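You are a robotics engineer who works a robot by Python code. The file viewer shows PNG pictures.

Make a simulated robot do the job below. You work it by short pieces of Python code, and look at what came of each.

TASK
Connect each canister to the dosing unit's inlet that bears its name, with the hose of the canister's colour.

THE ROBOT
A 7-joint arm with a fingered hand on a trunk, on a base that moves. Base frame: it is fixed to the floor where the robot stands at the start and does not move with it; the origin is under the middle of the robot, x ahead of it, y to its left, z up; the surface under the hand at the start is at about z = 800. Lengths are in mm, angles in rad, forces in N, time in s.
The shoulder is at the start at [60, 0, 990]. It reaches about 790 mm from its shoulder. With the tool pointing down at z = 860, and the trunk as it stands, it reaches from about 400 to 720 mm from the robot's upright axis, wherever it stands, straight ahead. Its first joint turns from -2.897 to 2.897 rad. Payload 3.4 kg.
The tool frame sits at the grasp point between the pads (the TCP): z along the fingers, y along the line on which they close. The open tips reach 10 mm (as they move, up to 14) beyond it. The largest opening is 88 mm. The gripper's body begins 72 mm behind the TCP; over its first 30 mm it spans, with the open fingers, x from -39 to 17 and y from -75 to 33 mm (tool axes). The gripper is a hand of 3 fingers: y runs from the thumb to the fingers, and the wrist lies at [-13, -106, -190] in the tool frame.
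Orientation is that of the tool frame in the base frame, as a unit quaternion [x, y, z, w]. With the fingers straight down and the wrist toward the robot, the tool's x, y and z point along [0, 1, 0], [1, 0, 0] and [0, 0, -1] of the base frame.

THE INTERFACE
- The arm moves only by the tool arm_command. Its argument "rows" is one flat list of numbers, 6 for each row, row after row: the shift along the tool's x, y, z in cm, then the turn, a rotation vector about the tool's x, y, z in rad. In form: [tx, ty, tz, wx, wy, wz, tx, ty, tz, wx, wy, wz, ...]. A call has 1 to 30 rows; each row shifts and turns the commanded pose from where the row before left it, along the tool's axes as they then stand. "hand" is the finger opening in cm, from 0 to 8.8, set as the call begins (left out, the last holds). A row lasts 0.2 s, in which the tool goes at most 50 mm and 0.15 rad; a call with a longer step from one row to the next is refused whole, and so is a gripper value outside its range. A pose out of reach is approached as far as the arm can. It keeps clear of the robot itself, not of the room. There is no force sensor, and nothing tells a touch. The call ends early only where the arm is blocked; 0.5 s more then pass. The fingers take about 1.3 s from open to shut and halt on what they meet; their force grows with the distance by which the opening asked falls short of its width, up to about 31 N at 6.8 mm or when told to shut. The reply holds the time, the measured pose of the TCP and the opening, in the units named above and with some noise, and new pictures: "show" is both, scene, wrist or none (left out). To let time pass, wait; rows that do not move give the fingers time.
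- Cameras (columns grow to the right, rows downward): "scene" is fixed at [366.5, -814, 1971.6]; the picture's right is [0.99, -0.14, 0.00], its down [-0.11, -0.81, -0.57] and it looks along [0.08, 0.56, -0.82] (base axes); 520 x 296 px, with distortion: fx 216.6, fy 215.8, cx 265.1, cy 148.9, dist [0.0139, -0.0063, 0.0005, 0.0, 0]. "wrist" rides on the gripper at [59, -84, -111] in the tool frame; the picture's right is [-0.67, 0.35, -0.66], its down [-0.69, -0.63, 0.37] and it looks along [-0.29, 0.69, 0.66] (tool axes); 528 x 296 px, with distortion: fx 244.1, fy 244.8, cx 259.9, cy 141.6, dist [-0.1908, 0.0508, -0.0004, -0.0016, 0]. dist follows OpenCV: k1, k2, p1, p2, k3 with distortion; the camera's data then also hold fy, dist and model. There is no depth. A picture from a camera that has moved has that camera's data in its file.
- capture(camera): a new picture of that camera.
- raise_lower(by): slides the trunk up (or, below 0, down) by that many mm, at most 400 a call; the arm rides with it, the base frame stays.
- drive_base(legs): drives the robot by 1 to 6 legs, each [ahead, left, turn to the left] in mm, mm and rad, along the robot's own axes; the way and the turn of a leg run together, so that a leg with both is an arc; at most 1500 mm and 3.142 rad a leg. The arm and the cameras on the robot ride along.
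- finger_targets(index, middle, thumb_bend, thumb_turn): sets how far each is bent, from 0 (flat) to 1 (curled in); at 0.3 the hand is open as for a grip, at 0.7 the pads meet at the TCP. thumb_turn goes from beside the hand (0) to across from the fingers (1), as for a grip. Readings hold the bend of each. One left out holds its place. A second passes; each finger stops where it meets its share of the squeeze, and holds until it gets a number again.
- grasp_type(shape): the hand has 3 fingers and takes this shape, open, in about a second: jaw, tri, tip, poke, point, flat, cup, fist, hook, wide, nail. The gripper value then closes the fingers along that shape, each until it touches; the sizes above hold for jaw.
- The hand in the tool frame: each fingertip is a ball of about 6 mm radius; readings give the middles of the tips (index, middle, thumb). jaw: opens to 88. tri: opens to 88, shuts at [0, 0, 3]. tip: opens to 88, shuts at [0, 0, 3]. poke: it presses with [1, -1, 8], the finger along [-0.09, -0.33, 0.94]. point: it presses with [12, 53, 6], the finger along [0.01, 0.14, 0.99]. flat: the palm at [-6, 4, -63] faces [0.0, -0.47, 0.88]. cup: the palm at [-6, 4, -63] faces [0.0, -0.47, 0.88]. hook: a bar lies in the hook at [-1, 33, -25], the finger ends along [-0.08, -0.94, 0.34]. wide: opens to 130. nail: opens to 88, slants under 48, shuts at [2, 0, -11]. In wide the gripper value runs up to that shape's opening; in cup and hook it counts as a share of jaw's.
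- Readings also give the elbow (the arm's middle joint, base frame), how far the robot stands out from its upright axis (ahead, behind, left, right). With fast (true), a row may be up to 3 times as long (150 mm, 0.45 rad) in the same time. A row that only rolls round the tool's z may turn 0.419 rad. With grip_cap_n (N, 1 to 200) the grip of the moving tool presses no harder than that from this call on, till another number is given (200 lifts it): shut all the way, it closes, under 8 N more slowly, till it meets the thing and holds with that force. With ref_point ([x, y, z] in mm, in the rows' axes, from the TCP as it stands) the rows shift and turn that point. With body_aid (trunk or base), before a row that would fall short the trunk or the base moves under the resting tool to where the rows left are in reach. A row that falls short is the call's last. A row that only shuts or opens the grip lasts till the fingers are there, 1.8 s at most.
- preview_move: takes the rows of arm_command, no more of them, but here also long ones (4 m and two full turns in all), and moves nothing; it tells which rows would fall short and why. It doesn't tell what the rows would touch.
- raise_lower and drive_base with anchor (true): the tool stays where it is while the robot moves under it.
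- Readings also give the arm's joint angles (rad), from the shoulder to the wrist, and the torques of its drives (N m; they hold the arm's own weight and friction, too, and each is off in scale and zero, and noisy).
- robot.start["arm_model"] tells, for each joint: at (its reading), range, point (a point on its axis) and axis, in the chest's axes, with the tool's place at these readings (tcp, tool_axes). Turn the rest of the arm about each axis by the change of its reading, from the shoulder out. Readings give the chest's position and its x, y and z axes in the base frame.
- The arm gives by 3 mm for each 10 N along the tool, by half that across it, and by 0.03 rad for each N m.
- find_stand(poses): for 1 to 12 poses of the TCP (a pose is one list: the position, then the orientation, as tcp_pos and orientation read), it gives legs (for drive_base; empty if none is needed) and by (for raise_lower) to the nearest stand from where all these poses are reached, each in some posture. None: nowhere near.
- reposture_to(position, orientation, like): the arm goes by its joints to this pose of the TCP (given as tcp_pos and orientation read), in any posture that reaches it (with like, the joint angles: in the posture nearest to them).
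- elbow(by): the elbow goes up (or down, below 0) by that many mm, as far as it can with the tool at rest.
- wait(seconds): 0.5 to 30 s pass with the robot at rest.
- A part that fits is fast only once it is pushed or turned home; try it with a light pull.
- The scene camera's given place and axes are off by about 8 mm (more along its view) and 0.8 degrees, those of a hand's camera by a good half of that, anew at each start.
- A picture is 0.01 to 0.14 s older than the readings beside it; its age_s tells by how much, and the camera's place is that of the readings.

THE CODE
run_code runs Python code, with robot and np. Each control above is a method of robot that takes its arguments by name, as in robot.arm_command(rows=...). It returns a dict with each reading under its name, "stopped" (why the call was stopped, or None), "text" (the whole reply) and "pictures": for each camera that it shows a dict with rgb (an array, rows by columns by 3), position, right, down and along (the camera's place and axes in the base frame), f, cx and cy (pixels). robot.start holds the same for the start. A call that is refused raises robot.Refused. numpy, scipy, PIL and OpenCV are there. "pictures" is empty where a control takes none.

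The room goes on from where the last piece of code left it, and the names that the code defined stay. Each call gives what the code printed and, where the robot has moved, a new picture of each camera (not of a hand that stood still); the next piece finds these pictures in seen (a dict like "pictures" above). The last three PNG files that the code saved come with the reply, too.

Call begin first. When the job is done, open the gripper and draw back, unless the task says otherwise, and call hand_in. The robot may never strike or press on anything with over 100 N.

Request:
begin()

```text
The code runs in /workdir/runs/start0.
clock: 0.0
tcp_pos: [138.1, -243.9, 1081.9]
orientation: [0.707, 0.707, 0.001, 0.001]
width: 87.6
shape: jaw
bend: [0.3, 0.3, 0.3, 0.97]
fingertips: [[5.9, 49.1, 2.1], [-9.6, 49.6, 2.7], [0.3, -50.3, 0.9]]
joint angles: [0.824, -0.447, -0.614, 1.936, 0.386, 1.47, -1.422]
joint torques: [-0.48, -0.92, 1.69, -4.37, 0.53, 0.03, 0.18]
elbow: [-11.5, 48.8, 1236.8]
trunk travel left (down, up): [-463.0, 127.0]
robot x, y, heading: [2.1, -0.8, -0.0]
stands out: [245.0, 245.0, 238.0, 296.0]
chest position: [-0.4, 1.1, 990.1]
chest axes: [[1.0, 0.0, 0.001], [0.0, 1.0, -0.0003], [-0.001, 0.0003, 1.0]]
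at 0 s; pictures: scene, wrist
```

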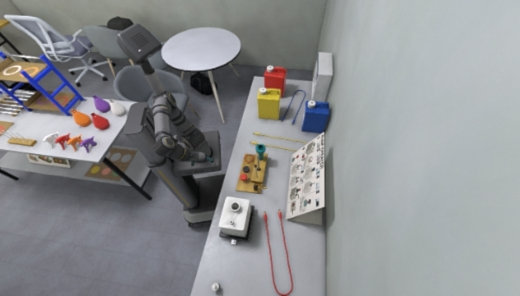

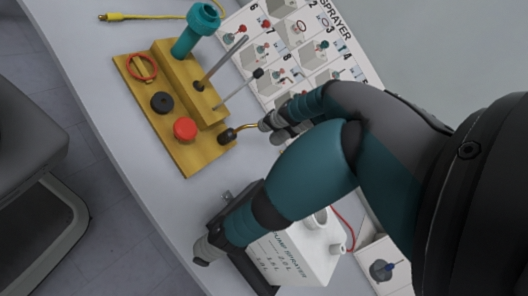

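```python
import cv2, os
from PIL import Image
print(robot.start.keys())
print(robot.start['arm_model'])
for k,p in robot.start['pictures'].items():
    print(k,{a:b for a,b in p.items() if a!='rgb'})
def save(rgb,name,s=3,box=None):
    im=Image.fromarray(np.asarray(rgb).astype(np.uint8))
    if box: im=im.crop(box)
    im=im.resize((int(im.width*s),int(im.height*s)),Image.LANCZOS)
    im.save(name)
P=robot.start['pictures']
save(P['scene']['rgb'],'a.png',5,(170,30,380,296))
save(P['wrist']['rgb'],'b.png',3)
```

```text
dict_keys(['stopped', 'text', 'clock', 'tcp_pos', 'orientation', 'width', 'shape', 'bend', 'fingertips', 'joint angles', 'joint torques', 'elbow', 'trunk travel left (down, up)', 'robot x, y, heading', 'stands out', 'chest position', 'chest axes', 'pictures', 'arm_model'])
{'at': [0.82362, -0.4468, -0.61436, 1.93557, 0.38589, 1.47009, -1.42262], 'range': [[-2.86234, 2.86234], [-1.46608, 2.05949], [-2.56563, 2.56563], [0.03491, 2.56563], [-2.86234, 2.86234], [-2.00713, 2.00713], [-3.00197, 3.00197]], 'point': [[60.9, -0.3, -153.2], [61.0, -0.3, 0.3], [38.2, 24.4, 70.8], [-12.5, 50.2, 247.3], [-3.2, -48.9, 281.2], [34.3, -256.7, 282.9], [76.4, -256.7, 226.9]], 'axis': [[-0.001, 0.0003, -1.0], [0.7336, 0.6796, -0.0006], [-0.2927, 0.3167, 0.9022], [0.953, 0.174, 0.2481], [0.1777, -0.9841, 0.0077], [0.7905, 0.1474, 0.5944], [0.601, 0.0002, -0.7993]], 'slides': [False, False, False, False, False, False, False], 'tcp': [140.0, -244.0, 92.9], 'tool_axes': [[0.0, 1.0, 0.0003], [1.0, 0.0, -0.001], [-0.001, 0.0003, -1.0]]}
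scene {'position': array([ 366.5, -814. , 1971.6]), 'right': array([ 0.9907, -0.136 ,  0.    ]), 'down': array([-0.1117, -0.8138, -0.5703]), 'along': array([ 0.0776,  0.565 , -0.8214]), 'f': 216.6, 'cx': 265.1, 'cy': 148.9, 'fy': 215.8, 'dist': array([ 0.0139, -0.0063,  0.0005,  0.    ,  0.    ]), 'model': 'radial', 'age_s': 0.067}
wrist {'position': array([  53.9, -184.3, 1193.7]), 'right': array([ 0.348 , -0.67  ,  0.6558]), 'down': array([-0.6292, -0.6854, -0.3664]), 'along': array([ 0.6949, -0.2851, -0.6601]), 'f': 244.1, 'cx': 259.9, 'cy': 141.6, 'fy': 244.8, 'dist': array([-0.1908,  0.0508, -0.0004, -0.0016,  0.    ]), 'model': 'radial', 'age_s': 0.014}
at 0 s; pictures: a.png, b.png
```

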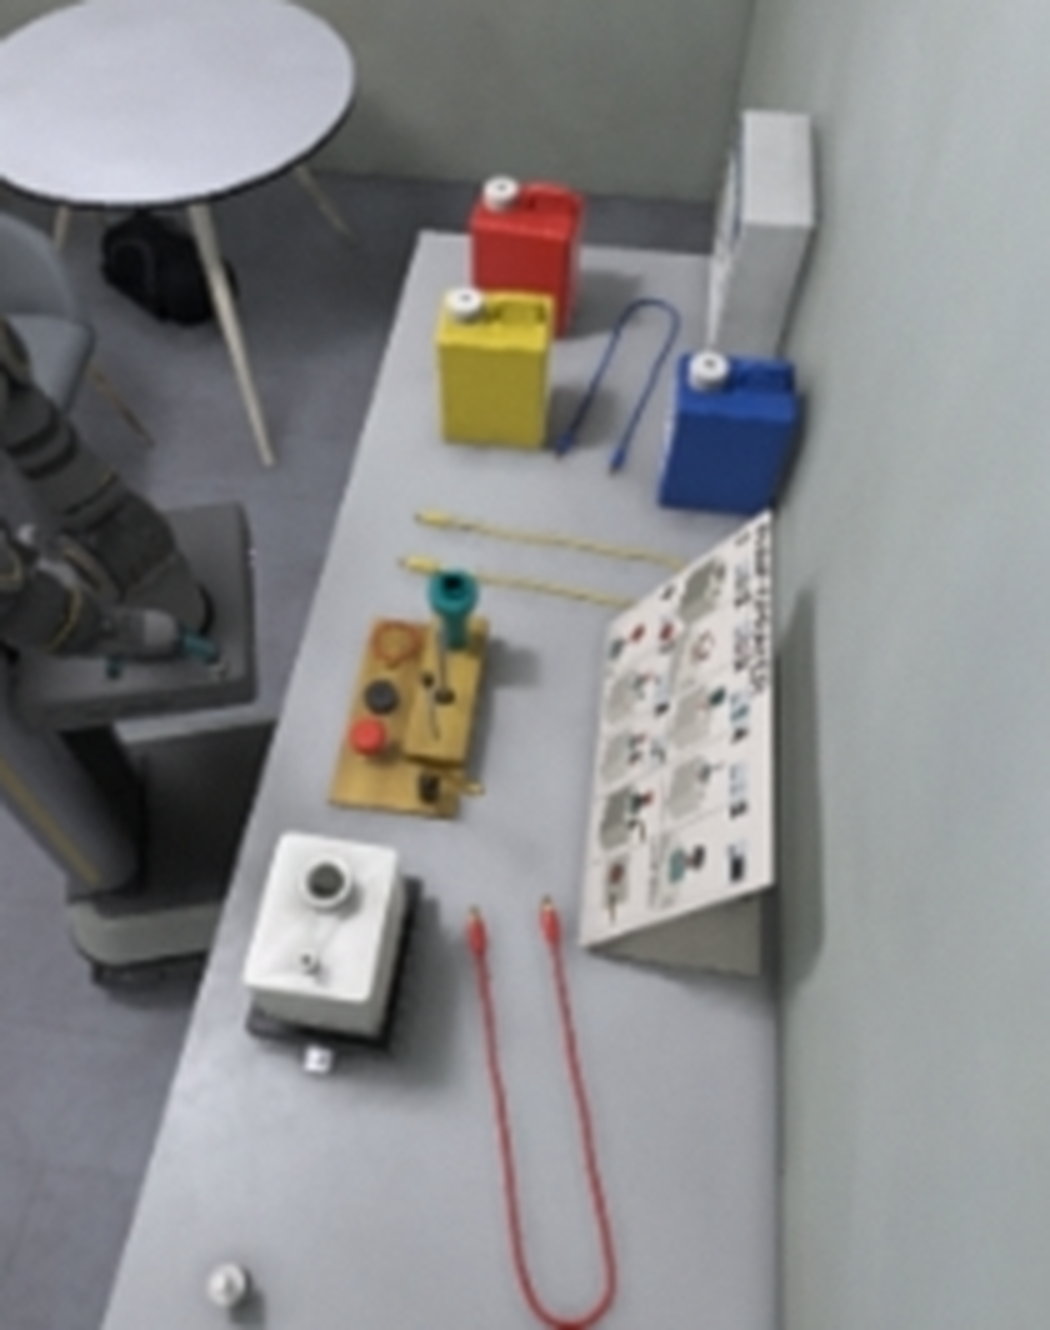

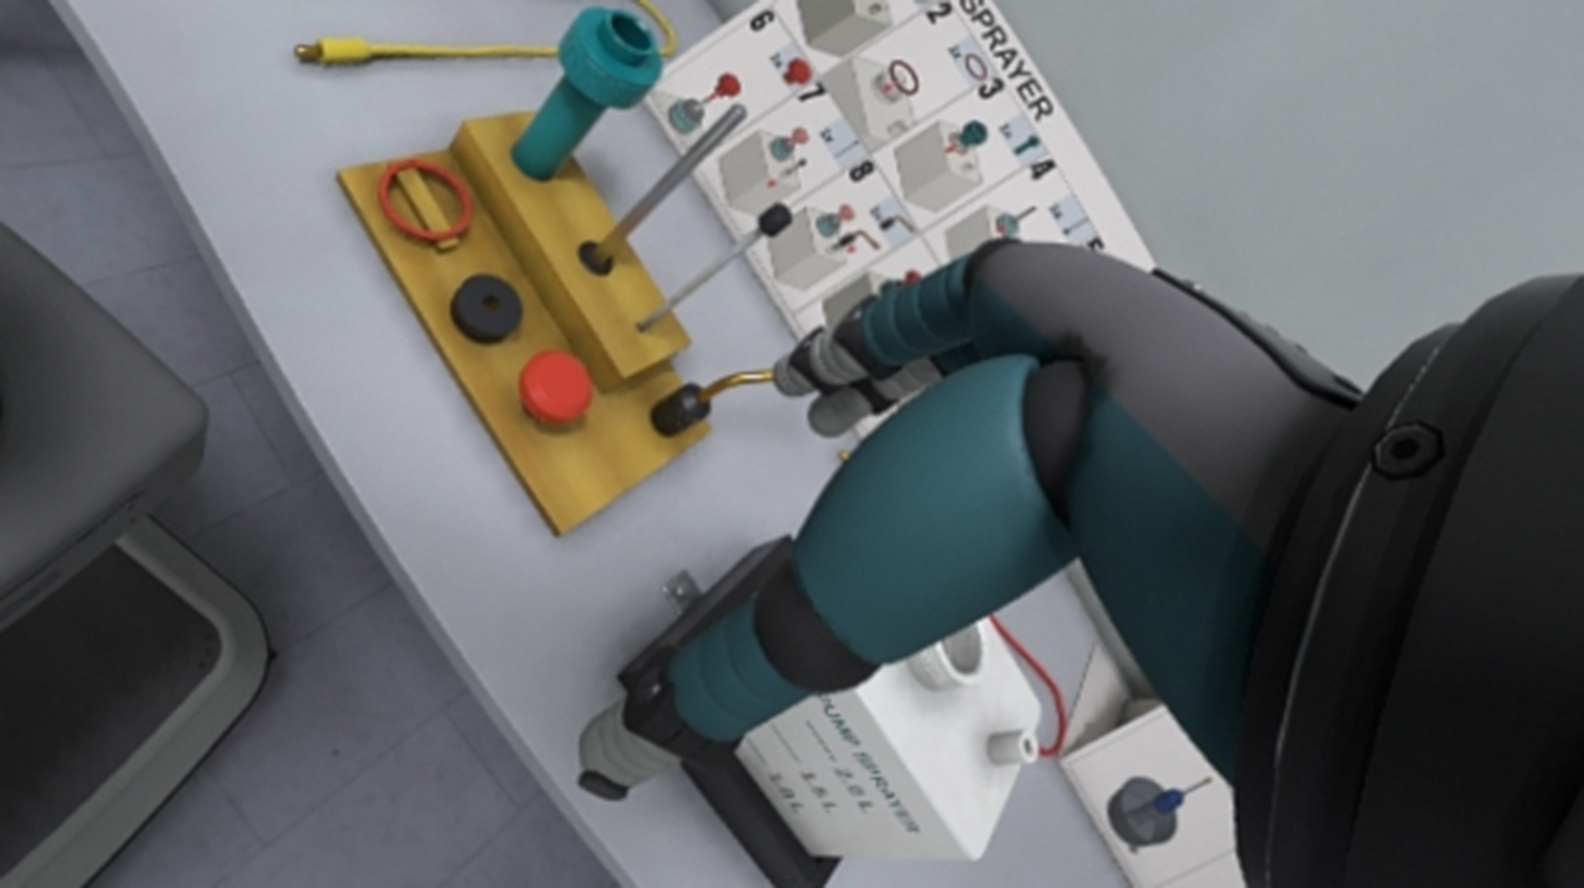

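```python
from scipy.spatial.transform import Rotation as Rot
import pickle, time
np.set_printoptions(precision=3,suppress=True,linewidth=160)
def K_(p): return np.array([[p['f'],0,p['cx']],[0,p['fy'],p['cy']],[0,0,1.]])
def Rc(p):
    M=np.array([p['right'],p['down'],p['along']],float).T
    u,s,vt=np.linalg.svd(M); return u@vt
def ray(p,u,v):
    x=cv2.undistortPointsIter(np.array([[[u,v]]],float),K_(p),np.array(p['dist'],float),None,None,(cv2.TERM_CRITERIA_COUNT|cv2.TERM_CRITERIA_EPS,100,1e-9))[0,0]
    d=Rc(p)@np.array([x[0],x[1],1.]); return np.array(p['position'],float),d/np.linalg.norm(d)
def onz(p,u,v,z):
    o,d=ray(p,u,v); return o+d*(z-o[2])/d[2]
def proj(p,X):
    X=np.atleast_2d(np.array(X,float))
    c=(X-np.array(p['position']))@Rc(p)
    return cv2.projectPoints(c,np.zeros(3),np.zeros(3),K_(p),np.array(p['dist'],float))[0][:,0]
def tri(obs):
    A=np.zeros((3,3));b=np.zeros(3)
    for p,u,v in obs:
        o,d=ray(p,u,v);M=np.eye(3)-np.outer(d,d);A+=M;b+=M@o
    X=np.linalg.solve(A,b)
    return X,[ (proj(p,X)[0]-[u,v]).round(1).tolist() for p,u,v in obs]
S=P['scene'];W=P['wrist']
def sc(u,v): return (170+u/5-0.4,30+v/5-0.4)
def wc(u,v,s=3): return ((u+.5)/s-.5,(v+.5)/s-.5)
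print('red knob',tri([(S,*sc(367,735)),(W,*wc(555,383))]))
print('yel tip',tri([(S,*sc(400,562)),(W,*wc(295,52))]))
print('board corner',tri([(S,*sc(330,802)),(W,*wc(558,535))]))
for n,(u,v) in dict(tbl_farL=(422,232),tbl_near=(105,1330),wall=(775,1300),ycanbl=(443,441),ycanbr=(545,447),rcanbr=(570,335),bcanbl=(660,503),bcanbr=(770,513),blue1=(558,457),blue2=(613,472),blueU=(655,298),y1=(417,517),y2=(400,562),r1=(473,907),r2=(547,897),rU=(570,1328),unit=(708,350)).items():
    print(n,onz(S,*sc(u,v),800))
```

```text
red knob (array([ 320.641, -202.617,  827.196]), [[0.4, -0.7], [0.2, 2.6]])
yel tip (array([381.968,  68.364, 801.424]), [[-0.0, -0.8], [1.1, 3.0]])
board corner (array([ 268.508, -266.057,  787.694]), [[0.3, -0.4], [0.0, 1.5]])
tbl_farL [486.777 762.993 800.   ]
tbl_near [  39.852 -753.685  800.   ]
wall [ 637.768 -813.375  800.   ]
ycanbl [464.958 274.185 800.   ]
ycanbr [610.78  242.183 800.   ]
rcanbr [690.922 472.907 800.   ]
bcanbl [752.18  115.682 800.   ]
bcanbr [899.365  77.177 800.   ]
blue1 [626.063 220.345 800.   ]
blue2 [698.906 181.235 800.   ]
blueU [844.206 540.947 800.   ]
y1 [412.304 136.87  800.   ]
y2 [381.469  62.319 800.   ]
r1 [ 415.698 -419.521  800.   ]
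r2 [ 498.015 -419.495  800.   ]
rU [ 450.496 -809.054  800.   ]
unit [898.215 409.47  800.   ]
at 0 s; pictures: none, as the robot has not moved
```

```python
def ortho(p,z,x0,x1,y0,y1,res=2.0,name='o.png',grid=100,th=0.0):
    # picture: up = +x', left = +y'  (axes turned by th)
    xs=np.arange(x1,x0,-res);ys=np.arange(y1,y0,-res)
    X,Y=np.meshgrid(xs,ys,indexing='ij')
    c,s=np.cos(th),np.sin(th)
    pts=np.stack([c*X.ravel()-s*Y.ravel(),s*X.ravel()+c*Y.ravel(),np.full(X.size,z)],1)
    cc=(pts-np.array(p['position']))@Rc(p)
    xn=cc[:,:2]/np.maximum(cc[:,2:],1e-6);r2=(xn**2).sum(1)
    k1,k2,p1,p2,k3=p['dist'];f=1+k1*r2+k2*r2**2
    xd=xn[:,0]*f+2*p1*xn[:,0]*xn[:,1]+p2*(r2+2*xn[:,0]**2);yd=xn[:,1]*f+p1*(r2+2*xn[:,1]**2)+2*p2*xn[:,0]*xn[:,1]
    u=xd*p['f']+p['cx'];v=yd*p['fy']+p['cy'];u[(cc[:,2]<1)|(r2>4)]=-100
    im=cv2.remap(np.asarray(p['rgb']).astype(np.uint8),u.reshape(X.shape).astype(np.float32),v.reshape(X.shape).astype(np.float32),cv2.INTER_CUBIC)
    if grid:
        ov=im.copy()
        for gx in np.arange(np.ceil(x0/grid)*grid,x1,grid):
            r=int(round((x1-gx)/res));cv2.line(ov,(0,r),(im.shape[1],r),(0,255,0),1);cv2.putText(im,str(int(gx)),(2,r-2),0,0.4,(255,0,255),1);cv2.putText(ov,str(int(gx)),(2,r-2),0,0.4,(255,0,255),1)
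        for gy in np.arange(np.ceil(y0/grid)*grid,y1,grid):
            r=int(round((y1-gy)/res));cv2.line(ov,(r,0),(r,im.shape[0]),(0,255,0),1);cv2.putText(im,str(int(gy)),(r+2,12),0,0.4,(255,0,255),1);cv2.putText(ov,str(int(gy)),(r+2,12),0,0.4,(255,0,255),1)
        im=cv2.addWeighted(im,0.75,ov,0.25,0)
    if name: Image.fromarray(im).save(name)
    return im
TH=-0.287
ortho(S,795,-700,1100,-900,1400,1.6,'a.png',100,TH)
save(S['rgb'],'b.png',6,(100,10,260,250));
```

```text
at 0 s; pictures: a.png, b.png
```

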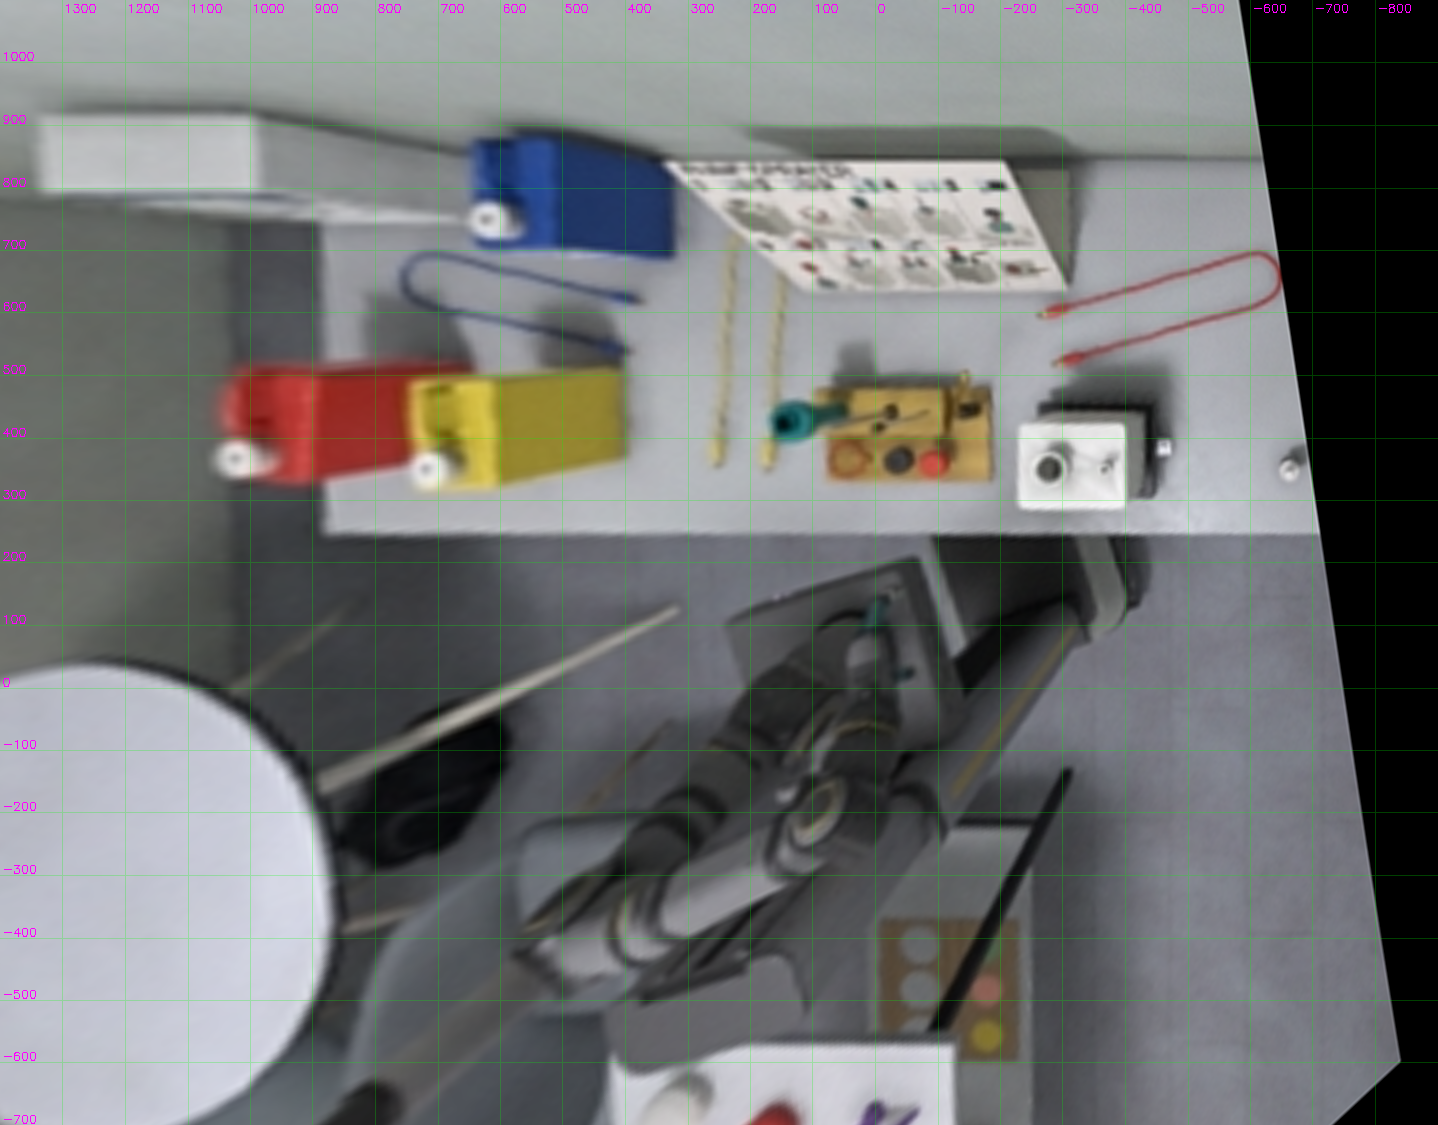

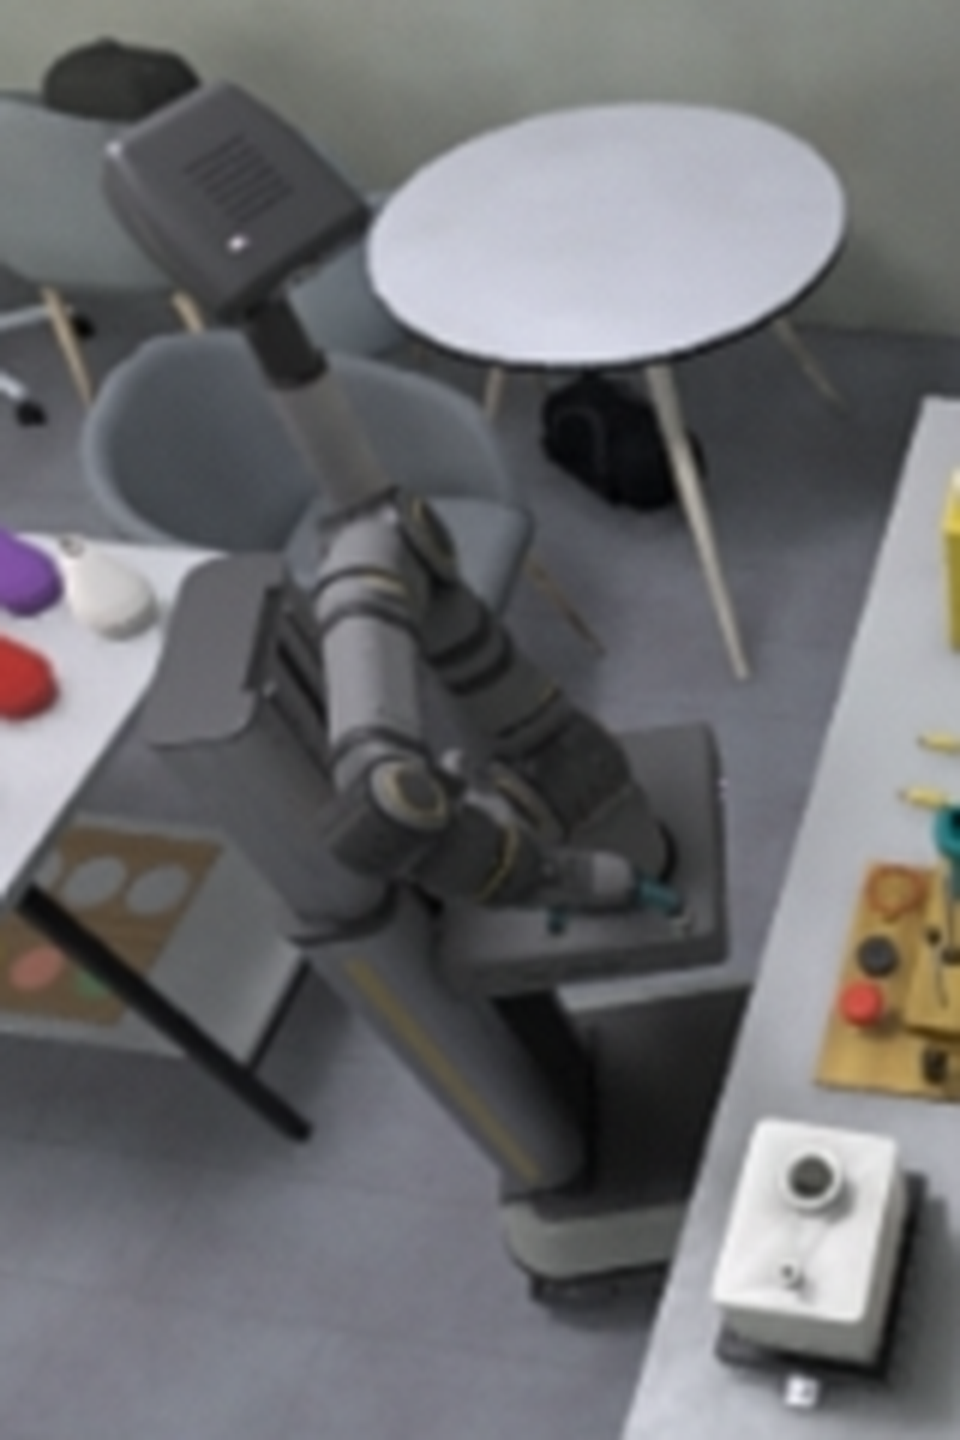

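```python
RT=Rot.from_euler('z',TH).as_matrix()   # table axes in base
def T2B(v): return np.array(v,float)@RT.T
def B2T(v): return np.array(v,float)@RT
def s2(u,v): return (100+u/6-0.42,10+v/6-0.42)
for n,(u,v,z) in dict(rt_leg=(742,678,0),rt_leg2=(845,408,0),chairleg=(603,655,0),chairfront=(530,515,450),chairfront2=(490,640,450),bag=(660,505,0),cartleg=(305,1138,0),basecorner=(520,1290,50),rt_edge=(620,365,740),rt_edge2=(800,290,740),chairback=(85,440,800),tray1=(712,725,760),tray2=(725,935,760)).items():
    print(n,B2T(onz(S,*s2(u,v),z)))
print(tri([(S,*s2(725,935)),(W,*wc(207,412))]))
AM=robot.start['arm_model']
J0=np.array(AM['at']);JP=np.array(AM['point']);JA=np.array(AM['axis']);JA/=np.linalg.norm(JA,axis=1)[:,None];JR=np.array(AM['range'])
TC0=np.array(AM['tcp']);TA0=np.array(AM['tool_axes']).T
def fk(q,full=False):
    R=np.eye(3);t=np.zeros(3);pts=[];axs=[]
    for i in range(7):
        pts.append(R@JP[i]+t);axs.append(R@JA[i])
        Ri=Rot.from_rotvec(JA[i]*(q[i]-J0[i])).as_matrix()
        t=R@(JP[i]-Ri@JP[i])+t;R=R@Ri
    if full: return R@TC0+t,R@TA0,np.array(pts),np.array(axs)
    return R@TC0+t,R@TA0
print(fk(np.zeros(7),True))
```

```text
rt_leg [-182.39   985.248    0.   ]
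rt_leg2 [-161.535 1860.587    0.   ]
chairleg [-478.888 1003.472    0.   ]
chairfront [-463.866  914.257  450.   ]
chairfront2 [-424.067  623.923  450.   ]
bag [-497.57  1460.722    0.   ]
cartleg [-613.31   -64.694    0.   ]
basecorner [-173.335 -252.006   50.   ]
rt_edge [-246.825  958.018  740.   ]
rt_edge2 [ -19.658 1194.307  740.   ]
chairback [-882.96   601.235  800.   ]
tray1 [ 96.078 265.52  760.   ]
tray2 [189.838 -17.454 760.   ]
(array([183.406, -81.727, 785.676]), [[0.3, -0.6], [0.3, 3.0]])
(array([ 91.514,  12.151, 786.611]), array([[-0.   , -0.798,  0.603],
       [ 1.   , -0.   , -0.   ],
       [ 0.   ,  0.603,  0.798]]), array([[  60.9  ,   -0.3  , -153.2  ],
       [  60.983,   -0.354,    0.3  ],
       [  61.138,   -0.354,   78.403],
       [  95.551,   -0.437,  260.623],
       [  61.453,   -0.437,  360.091],
       [  61.591,   -0.462,  571.255],
       [  61.655,   -0.484,  641.315]]), array([[-0.001,  0.   , -1.   ],
       [-0.   ,  1.   ,  0.   ],
       [ 0.001, -0.   ,  1.   ],
       [-0.   ,  1.   ,  0.   ],
       [ 0.001, -0.   ,  1.   ],
       [-0.   ,  1.   ,  0.   ],
       [ 0.001, -0.   ,  1.   ]]))
at 0 s; pictures: none, as the robot has not moved
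```

```python
ST={'r':robot.start}
LOG=[]
def upd(r):
    if r.get('tcp_pos') is not None: ST['r']=r
    if r.get('stopped'): print('STOPPED:',r['stopped'])
    return r
def pose():
    r=ST['r'];return B2T(r['tcp_pos']),RT.T@Rot.from_quat(r['orientation']).as_matrix()
def base():
    x,y,h=ST['r']['robot x, y, heading'];p=B2T([x,y,0]);return np.array([p[0],p[1],h-TH])
def status():
    r=ST['r'];p,R=pose()
    print('t',r['clock'],'tcpT',p.round(1),'x',R[:,0],'y',R[:,1],'z',R[:,2],'w',r['width'],'\n q',r['joint angles'],'base',base(),'chestz',r['chest position'][2],'elbow',B2T(r['elbow']).round(0))
def drive_to(x,y,h=0,**kw):
    b=base();d=np.array([x-b[0],y-b[1]]);c,s=np.cos(b[2]),np.sin(b[2])
    return upd(robot.drive_base(legs=[[float(c*d[0]+s*d[1]),float(-s*d[0]+c*d[1]),float(h-b[2])]],**kw))
r=upd(robot.drive_base(legs=[[-50,0,0],[0,0,TH]]))
print(r['text']);status()
r=drive_to(-50,400);status()
```

```text
clock: 1.8
tcp_pos: [13.9, -271.4, 1083.4]
orientation: [0.802, 0.597, 0.001, 0.0]
width: 87.7
shape: jaw
bend: [0.3, 0.3, 0.3, 0.97]
fingertips: [[5.9, 49.1, 2.1], [-9.6, 49.6, 2.7], [0.3, -50.3, 0.9]]
joint angles: [0.824, -0.447, -0.614, 1.936, 0.387, 1.47, -1.424]
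joint torques: [-0.52, -0.89, 1.86, -4.3, 0.49, 0.02, 0.21]
elbow: [-46.4, 52.7, 1237.2]
trunk travel left (down, up): [-463.0, 127.0]
robot x, y, heading: [-45.7, -0.6, -0.291]
stands out: [263.0, 263.0, 280.0, 296.0]
chest position: [-48.8, 0.2, 990.1]
chest axes: [[0.9585, -0.285, 0.0009], [0.285, 0.9585, -0.0004], [-0.0008, 0.0007, 1.0]]
t 1.8 tcpT [  90.2 -256.4 1083.4] x [0.004 1.    0.002] y [ 1.    -0.004  0.001] z [ 0.001  0.002 -1.   ] w 87.7 
 q [0.824, -0.447, -0.614, 1.936, 0.387, 1.47, -1.424] base [-43.661 -13.512  -0.004] chestz 990.1 elbow [ -59.   37. 1237.]
t 4.4 tcpT [  83.3  158.3 1081.6] x [0.004 1.    0.002] y [ 1.    -0.004  0.001] z [ 0.001  0.002 -1.   ] w 87.7 
 q [0.824, -0.447, -0.614, 1.936, 0.386, 1.47, -1.422] base [-55.344 404.061  -0.006] chestz 990.1 elbow [ -69.  451. 1237.]
at 4 s; pictures: scene, wrist
```

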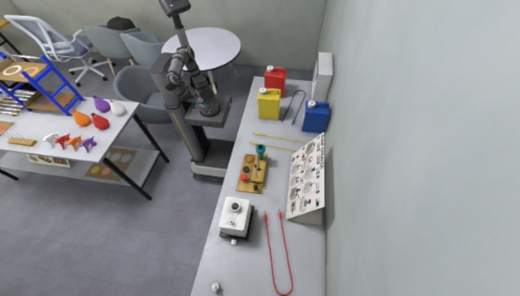

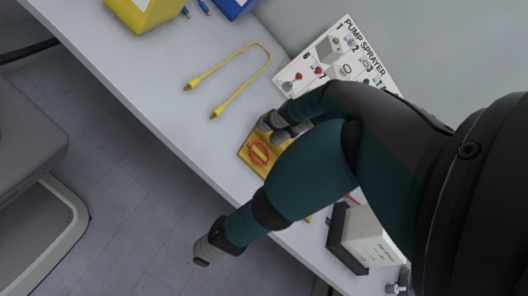

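```python
from scipy.optimize import least_squares
CAMP=np.array([59,-84,-111.]);CAMR=np.array([[-0.67,0.35,-0.66],[-0.69,-0.63,0.37],[-0.29,0.69,0.66]]).T
_p=robot.start['pictures']['wrist'];_R=Rot.from_quat(robot.start['orientation']).as_matrix()
CAMR=_R.T@Rc(_p);print(CAMR.T,_R.T@(_p['position']-np.array(robot.start['tcp_pos'])))
RD=np.array([[0,1,0],[1,0,0],[0,0,-1.]]).T   # fingers down, wrist toward robot (table axes)
def rz(a): return Rot.from_euler('z',a,degrees=True).as_matrix()
def ry(a): return Rot.from_euler('y',a,degrees=True).as_matrix()
def rx(a): return Rot.from_euler('x',a,degrees=True).as_matrix()
def mkrows(p0,R0,way,step=30.,astep=0.12):
    rows=[];p,R=np.array(p0,float),R0
    for p1,R1 in way:
        p1=p.copy() if p1 is None else np.array(p1,float); R1=R if R1 is None else R1
        rv=Rot.from_matrix(R.T@R1).as_rotvec()
        n=max(1,int(np.ceil(max(np.linalg.norm(p1-p)/step,np.linalg.norm(rv)/astep)-1e-9)))
        dp=(p1-p)/n
        for i in range(n):
            rows.append(list(R.T@dp/10)+list(rv/n));R=R@Rot.from_rotvec(rv/n).as_matrix()
        p=p1
    return rows
def flat(rows): return [float(x) for r in rows for x in r]
def go(way,step=30.,astep=0.12,**kw):
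    p,R=pose();rows=mkrows(p,R,way,step,astep)
    for i in range(0,len(rows),30):
        r=upd(robot.arm_command(rows=flat(rows[i:i+30]),**kw))
        if r['stopped']: print(r['text'][:600]);break
    return r
def prev(way):
    p,R=pose();rows=mkrows(p,R,way,400,1.0)
    print(robot.preview_move(rows=flat(rows))['text'])
def toT(p):
    q=dict(p);q['position']=B2T(p['position'])
    for k in('right','down','along'): q[k]=B2T(p[k])
    return q
PICS={}
def cap(name=None,cam='wrist'):
    r=robot.capture(camera=cam);upd(r);p=toT(r['pictures'][cam]);p['tcp']=pose()
    if name: PICS[name]=p
    return p
ST_=toT(S)
def chest():
    r=ST['r'];b=base()
    return B2T(r['chest position']),RT.T@np.array(r['chest axes']).T
def ik(p,R,q0=None,ch=None,w=0.02):
    cp,cR=ch if ch is not None else chest()
    pl=cR.T@(np.array(p)-cp);Rl=cR.T@R
    q0=np.array(ST['r']['joint angles'] if q0 is None else q0,float)
    def f(q):
        a,b=fk(q);return np.r_[(a-pl)/100,Rot.from_matrix(b@Rl.T).as_rotvec()*2,w*0.1*(q-q0)]
    s=least_squares(f,np.clip(q0,JR[:,0]+.02,JR[:,1]-.02),bounds=(JR[:,0]+.01,JR[:,1]-.01))
    return s.x,np.linalg.norm(s.fun[:6])*100
def campose(cpos,target,Rlike):
    # tool pose: camera at cpos looking at target, least turn from Rlike
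    d=np.array(target,float)-cpos;d/=np.linalg.norm(d)
    a=Rlike@CAMR[:,2];ax=np.cross(a,d);ang=np.arctan2(np.linalg.norm(ax),a@d)
    R=Rot.from_rotvec(ax/np.linalg.norm(ax)*ang).as_matrix()@Rlike
    return np.array(cpos)-R@CAMP,R
p1,R1=campose(np.array([130,520,1200.]),[650,520,900],RD);print(p1,R1.T)
prev([([250,300,1200],RD),(p1,R1)])
print(ik(p1,R1))
```

```text
[[-0.67   0.35  -0.655]
 [-0.685 -0.63   0.365]
 [-0.285  0.693  0.662]] [  59.6    -83.883 -112.038]
[ 247.852  501.86  1107.049] [[-0.264  0.958  0.113]
 [ 0.942  0.23   0.245]
 [ 0.209  0.172 -0.963]]
every row is in reach
fingertips at the last pose, as now bent (base frame): [[429.0, 414.0, 1118.0], [430.0, 400.0, 1116.0], [333.0, 414.0, 1094.0]]
(array([ 0.637, -1.07 ,  0.311,  2.326,  0.908,  1.193, -0.654]), np.float64(0.0004197317509859405))
at 4 s; pictures: scene, wrist
```

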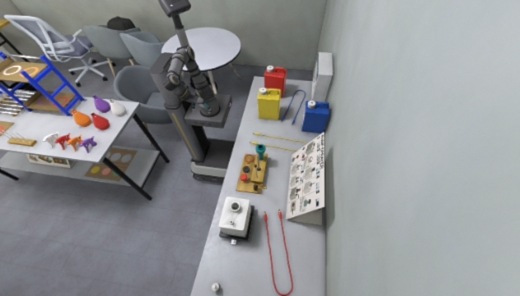

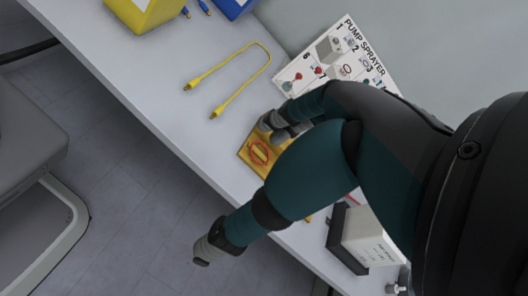

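```python
def pixdir(u,v):
    p=dict(W);p['right'],p['down'],p['along']=CAMR.T;p['position']=np.zeros(3);return ray(p,u,v)[1]
def campose(cpos,target,Rlike,pix=(180,100)):
    d=np.array(target,float)-cpos;d/=np.linalg.norm(d)
    a=Rlike@pixdir(*pix);ax=np.cross(a,d);ang=np.arctan2(np.linalg.norm(ax),a@d)
    R=Rot.from_rotvec(ax/np.linalg.norm(ax)*ang).as_matrix()@Rlike
    return np.array(cpos)-R@CAMP,R
def upright(p,name,s=3,center=None,size=None,f=None,up=(0,0,1)):
    # virtual pinhole view with world up, centred on pixel/3D point
    if center is None: d=ray(p,200,120)[1]
    elif len(center)==2: d=ray(p,*center)[1]
    else: d=np.array(center,float)-p['position'];d/=np.linalg.norm(d)
    r=np.cross(d,up);r/=np.linalg.norm(r);dn=np.cross(d,r)
    w,h=size or (1300,1000);f=f or 244*s
    U,V=np.meshgrid(np.arange(w)-w/2,np.arange(h)-h/2)
    D=(U[...,None]*r+V[...,None]*dn)/f+d
    cc=D.reshape(-1,3)@Rc(p)
    xn=cc[:,:2]/np.maximum(cc[:,2:],1e-6);r2=(xn**2).sum(1)
    k1,k2,p1,p2,k3=p['dist'];ff=1+k1*r2+k2*r2**2
    xd=xn[:,0]*ff+2*p1*xn[:,0]*xn[:,1]+p2*(r2+2*xn[:,0]**2);yd=xn[:,1]*ff+p1*(r2+2*xn[:,1]**2)+2*p2*xn[:,0]*xn[:,1]
    u=xd*p['f']+p['cx'];v=yd*p['fy']+p['cy'];u[(cc[:,2]<1e-3)|(r2>4)]=-100
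    im=cv2.remap(np.asarray(p['rgb']).astype(np.uint8),u.reshape(h,w).astype(np.float32),v.reshape(h,w).astype(np.float32),cv2.INTER_CUBIC)
    if name: Image.fromarray(im).save(name)
    return dict(rgb=im,position=np.array(p['position']),right=r,down=dn,along=d,f=f,fy=f,cx=w/2,cy=h/2,dist=np.zeros(5),tcp=p.get('tcp'))
p1,R1=campose(np.array([130,470,1250.]),[600,520,900],RD);print(p1,R1.T)
go([([230,250,1200],RD),(p1,R1)]);status()
V1=upright(cap('v1'),'a.png')
```

```text
[ 238.087  415.294 1159.544] [[-0.014  0.999  0.031]
 [ 0.973  0.007  0.23 ]
 [ 0.23   0.033 -0.973]]
t 8.4 tcpT [ 240.3  418.4 1159.4] x [-0.011  1.     0.026] y [0.974 0.005 0.226] z [ 0.226  0.028 -0.974] w 87.7 
 q [1.311, -1.096, 0.267, 2.119, 1.019, 1.576, -0.841] base [-55.287 403.869  -0.006] chestz 989.6 elbow [ -37.  613. 1139.]
at 8 s; pictures: scene, wrist, a.png
```

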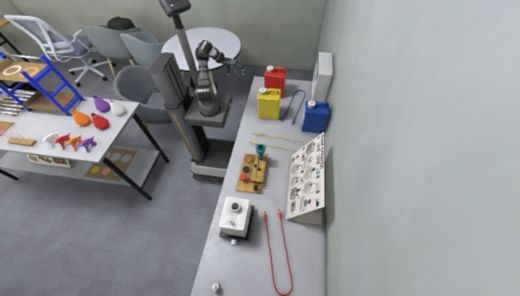

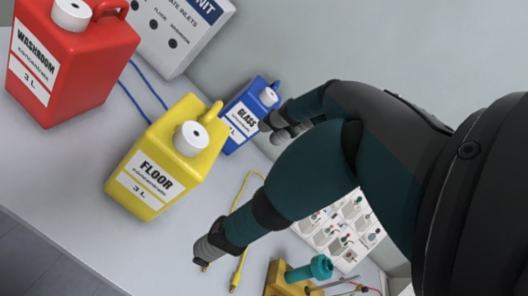

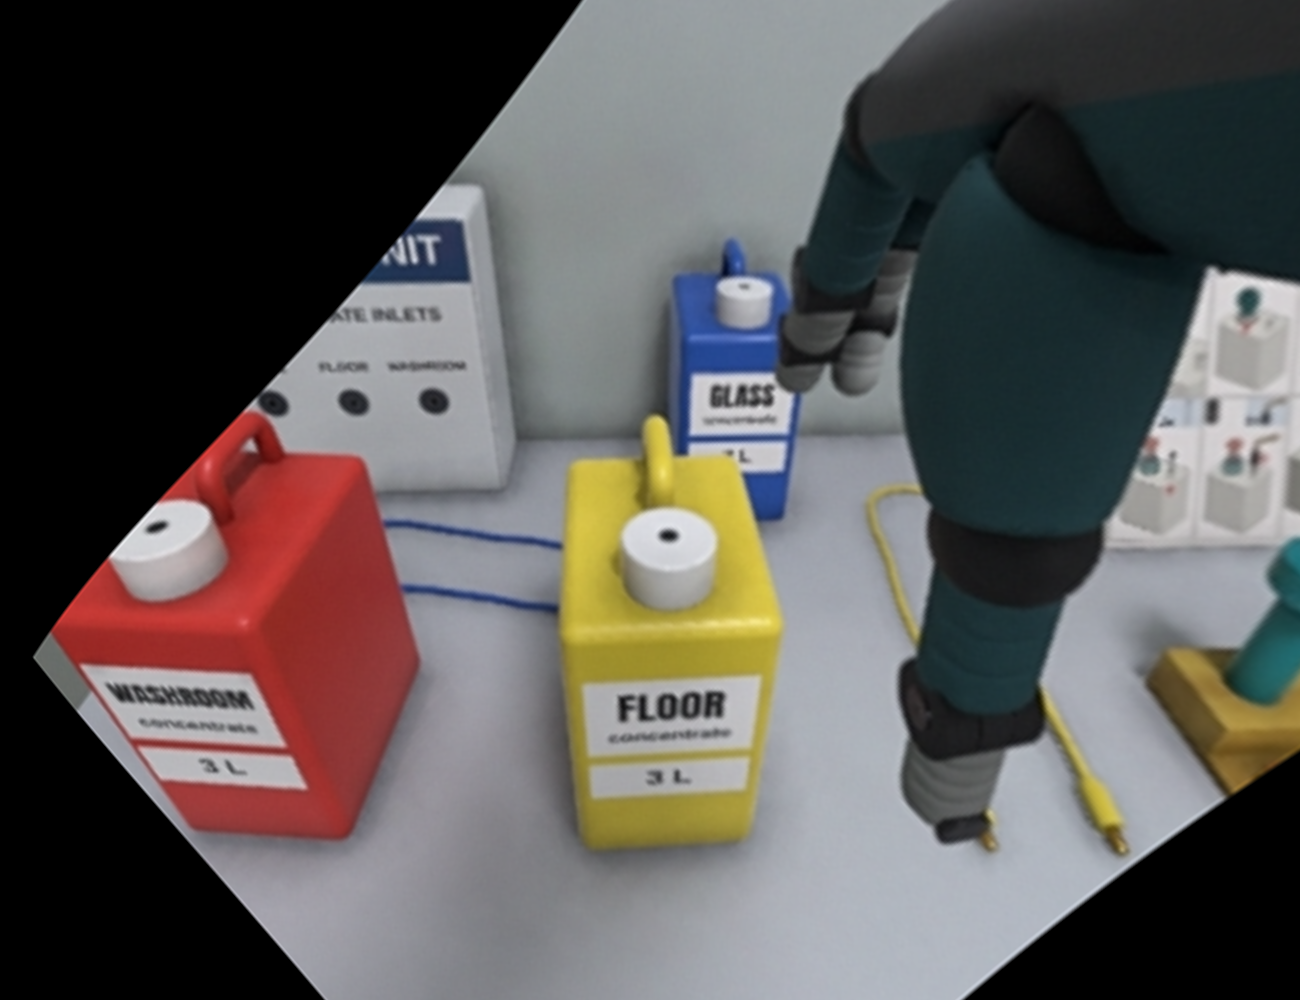

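```python
p1,R1=campose(np.array([300,640,1260.]),[740,700,900],RD,(170,100));print(p1,R1.T)
go([(p1,R1)]);status()
V2=upright(cap('v2'),'a.png')
p1,R1=campose(np.array([400,420,1230.]),[740,700,900],RD,(170,100));print(p1,R1.T)
go([(p1,R1)]);status()
V3=upright(cap('v3'),'b.png')
```

```text
[ 405.863  584.249 1167.572] [[-0.005  1.     0.03 ]
 [ 0.977 -0.002  0.212]
 [ 0.212  0.03  -0.977]]
t 11.4 tcpT [ 404.   581.8 1168.2] x [-0.005  0.999  0.034] y [ 0.977 -0.002  0.214] z [ 0.214  0.034 -0.976] w 87.7 
 q [1.557, -1.091, 0.836, 1.566, 1.279, 1.401, -0.291] base [-55.315 403.965  -0.006] chestz 989.9 elbow [  30.  622. 1132.]
[ 504.134  427.757 1120.666] [[-0.284  0.899  0.332]
 [ 0.957  0.243  0.16 ]
 [ 0.063  0.364 -0.929]]
t 13.4 tcpT [ 506.3  428.2 1125.3] x [-0.289  0.897  0.334] y [0.955 0.247 0.163] z [ 0.064  0.366 -0.928] w 87.7 
 q [2.381, -0.667, 1.567, 1.33, 1.508, 1.477, -0.784] base [-55.315 403.965  -0.006] chestz 989.6 elbow [ 146.  486. 1194.]
at 13 s; pictures: scene, wrist, a.png, b.png
```

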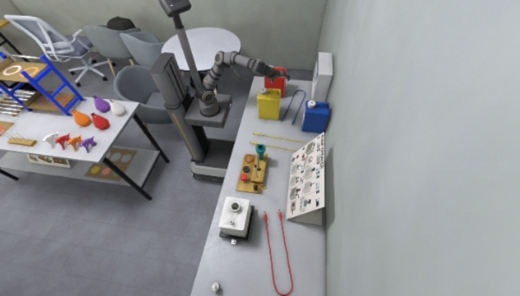

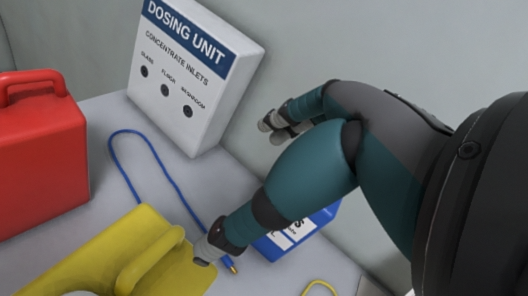

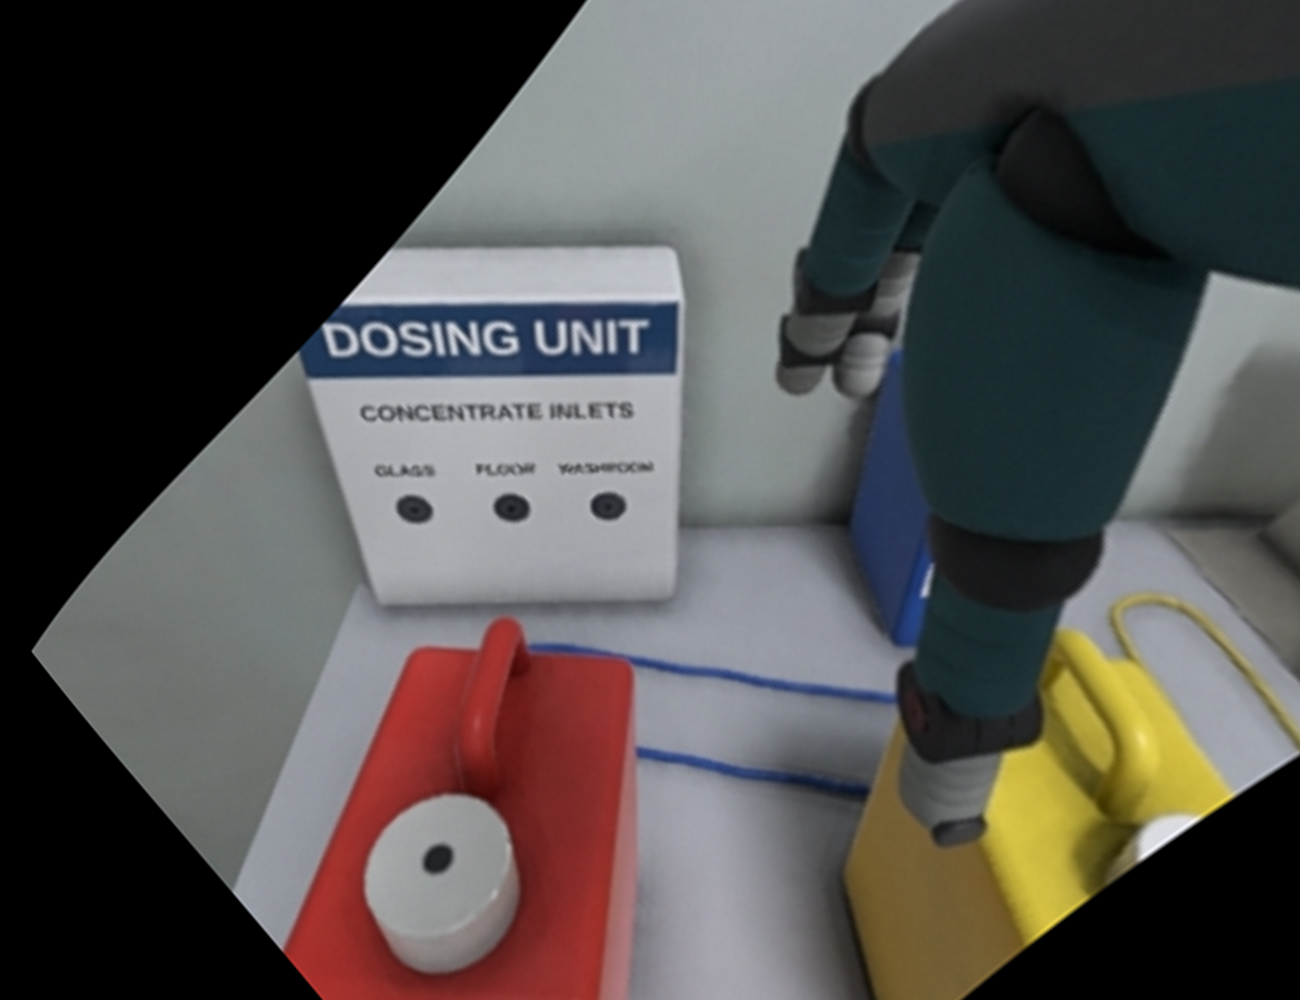

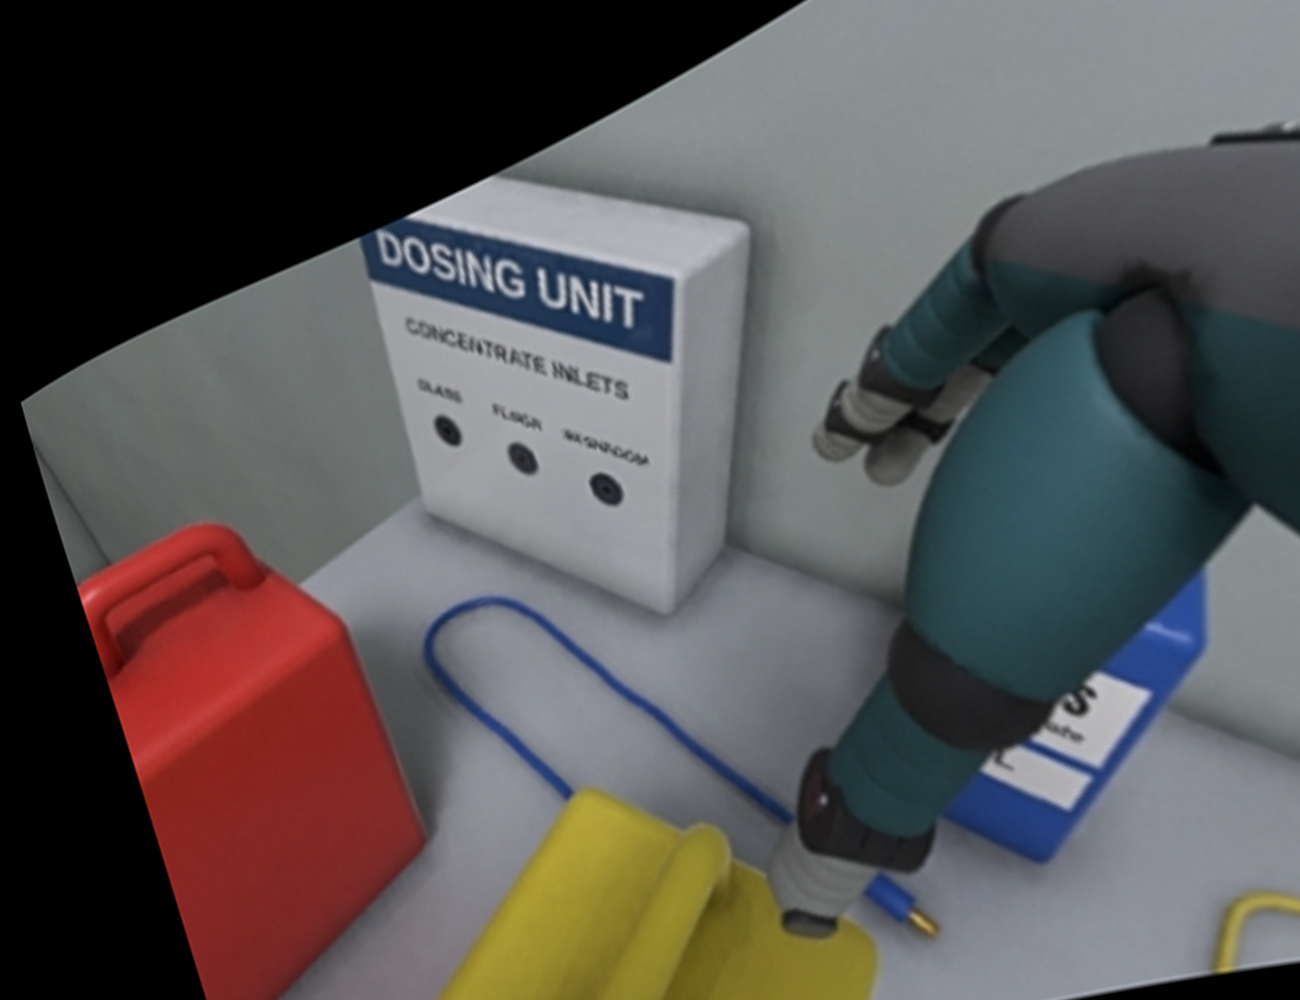

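```python
def scT(u,v): return (ST_,*sc(u,v))
print('glass',tri([(V1,273,403),(V2,414,509),(V3,448,431)]))
print('floor',tri([(V1,353,402),(V2,511,508),(V3,523,458)]))
print('wash',tri([(V1,433,401),(V2,608,506),(V3,606,489)]))
print('unit bot R',tri([(V1,503,489),(V2,674,599),(V3,667,614)]))
print('unit top R',tri([(V1,470,213),(V2,682,298),(V3,680,275)]))
print('red hole',tri([(V1,156,527),(V2,437,859)]),tri([(V1,156,527),(V2,437,859),scT(502,188)]))
print('yel hole',tri([(V1,668,536),scT(466,298)]))
print('blue hole',tri([(V1,744,287),scT(710,364)]))
print('red top back R',tri([(V1,360,458),(V2,632,660),(V3,343,625)]))
print('red handle',tri([(V1,255,413),(V2,507,620),(V3,215,525)]))
print('yel top back L',tri([(V1,572,463),(V3,585,790)]))
for n,(V,u,v) in dict(redFR=(V1,348,838),redFL=(V1,190,828),redBR=(V1,420,660),yFL=(V1,585,848),yFR=(V1,750,840),bFL=(V2,900,645),bFR=(V1,783,518),bFR3=(V3,1045,862),btip=(V3,938,934),ytip1=(V1,992,848),ytip2=(V1,1124,853),unitL=(V2,378,604)).items():
    print(n,onz(V,u,v,795))
```

```text
glass (array([745.249, 801.04 , 913.245]), [[-0.8, 0.4], [0.8, -0.1], [0.2, -0.4]])
floor (array([745.765, 727.449, 912.25 ]), [[-0.4, 0.5], [0.5, -0.7], [-0.0, 0.0]])
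wash (array([745.168, 652.846, 912.089]), [[-0.0, 0.4], [0.3, -0.3], [-0.1, -0.4]])
unit bot R (array([743.283, 599.917, 810.603]), [[-0.5, -0.1], [0.1, -0.3], [0.3, 0.7]])
unit top R (array([ 748.176,  597.68 , 1079.266]), [[-4.1, 2.7], [3.5, -2.7], [2.5, -0.3]])
red hole (array([ 416.503,  700.803, 1027.453]), [[-0.4, 0.2], [0.5, -0.4]]) (array([ 413.502,  698.084, 1026.19 ]), [[3.3, 6.0], [8.0, 10.6], [0.6, -0.8]])
yel hole (array([ 398.156,  451.536, 1024.448]), [[5.7, 7.3], [0.4, -0.5]])
blue hole (array([ 718.594,  370.584, 1025.685]), [[2.0, 2.7], [0.2, -0.4]])
red top back R (array([518.833, 637.364, 998.075]), [[1.5, -0.1], [-0.5, 2.1], [-0.5, -2.3]])
red handle (array([ 511.031,  688.278, 1036.239]), [[-1.7, -0.7], [0.9, 0.1], [1.3, 1.0]])
yel top back L (array([506.501, 505.856, 998.776]), [[0.8, 0.4], [-1.1, -1.3]])
redFR [385.669 657.041 795.   ]
redFL [396.495 761.333 795.   ]
redBR [532.553 642.135 795.   ]
yFL [373.104 505.046 795.   ]
yFR [374.161 399.773 795.   ]
bFL [698.239 414.503 795.   ]
bFR [703.853 317.166 795.   ]
bFR3 [695.057 318.274 795.   ]
btip [623.581 364.212 795.   ]
ytip1 [362.898 247.289 795.   ]
ytip2 [356.44  165.485 795.   ]
unitL [761.736 859.79  795.   ]
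at 13 s; pictures: none, as the robot has not moved
```

```python
go([([400,300,1180],RD),([330,215,1000],RD)]);status()
a=cap('y1');save(a['rgb'],'a.png')
r=upd(robot.arm_command(rows=[0]*6,hand=1.2));print(r['text'])
a=cap('closed');im=np.array(Image.fromarray(a['rgb']).resize((1584,888),Image.LANCZOS))
p,R=pose()
for al in (0,30,60):
  for sg in (1,-1):
    u=np.array([sg*np.cos(np.radians(al)),0,np.sin(np.radians(al))])
    q=(proj(a,[p,p+R@u*35])+.5)*3
    cv2.line(im,tuple(q[0].astype(int)),tuple(q[1].astype(int)),(255,0,0) if sg>0 else (0,255,0),1)
Image.fromarray(im).save('b.png')
```

```text
t 16.9 tcpT [329.2 215.2 998.3] x [-0.     1.    -0.001] y [1.    0.    0.002] z [ 0.002 -0.001 -1.   ] w 87.7 
 q [2.236, -0.632, 1.14, 2.054, 1.223, 1.276, -1.438] base [-55.315 403.965  -0.006] chestz 989.4 elbow [ 118.  495. 1209.]
clock: 19.1
tcp_pos: [375.8, 111.0, 997.9]
orientation: [0.801, 0.599, -0.001, 0.0]
width: 10.5
shape: jaw
bend: [0.65, 0.65, 0.65, 1.0]
fingertips: [[4.7, 12.6, 2.6], [-9.0, 12.2, 2.7], [-0.5, -13.2, 2.7]]
joint angles: [2.236, -0.63, 1.138, 2.054, 1.222, 1.276, -1.44]
joint torques: [-0.76, 1.96, -4.4, -3.6, 0.57, 0.1, 0.11]
elbow: [253.0, 441.6, 1208.9]
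joints allow a turn about the tool's z of: [2.967, -0.873]
trunk travel left (down, up): [-463.0, 127.0]
robot x, y, heading: [61.3, 403.1, -0.293]
stands out: [428.0, 264.0, 267.0, 267.0]
chest position: [61.0, 403.0, 989.4]
chest axes: [[0.9577, -0.2878, 0.0004], [0.2878, 0.9577, -0.0004], [-0.0003, 0.0005, 1.0]]
at 19 s; pictures: scene, wrist, a.png, b.png
```

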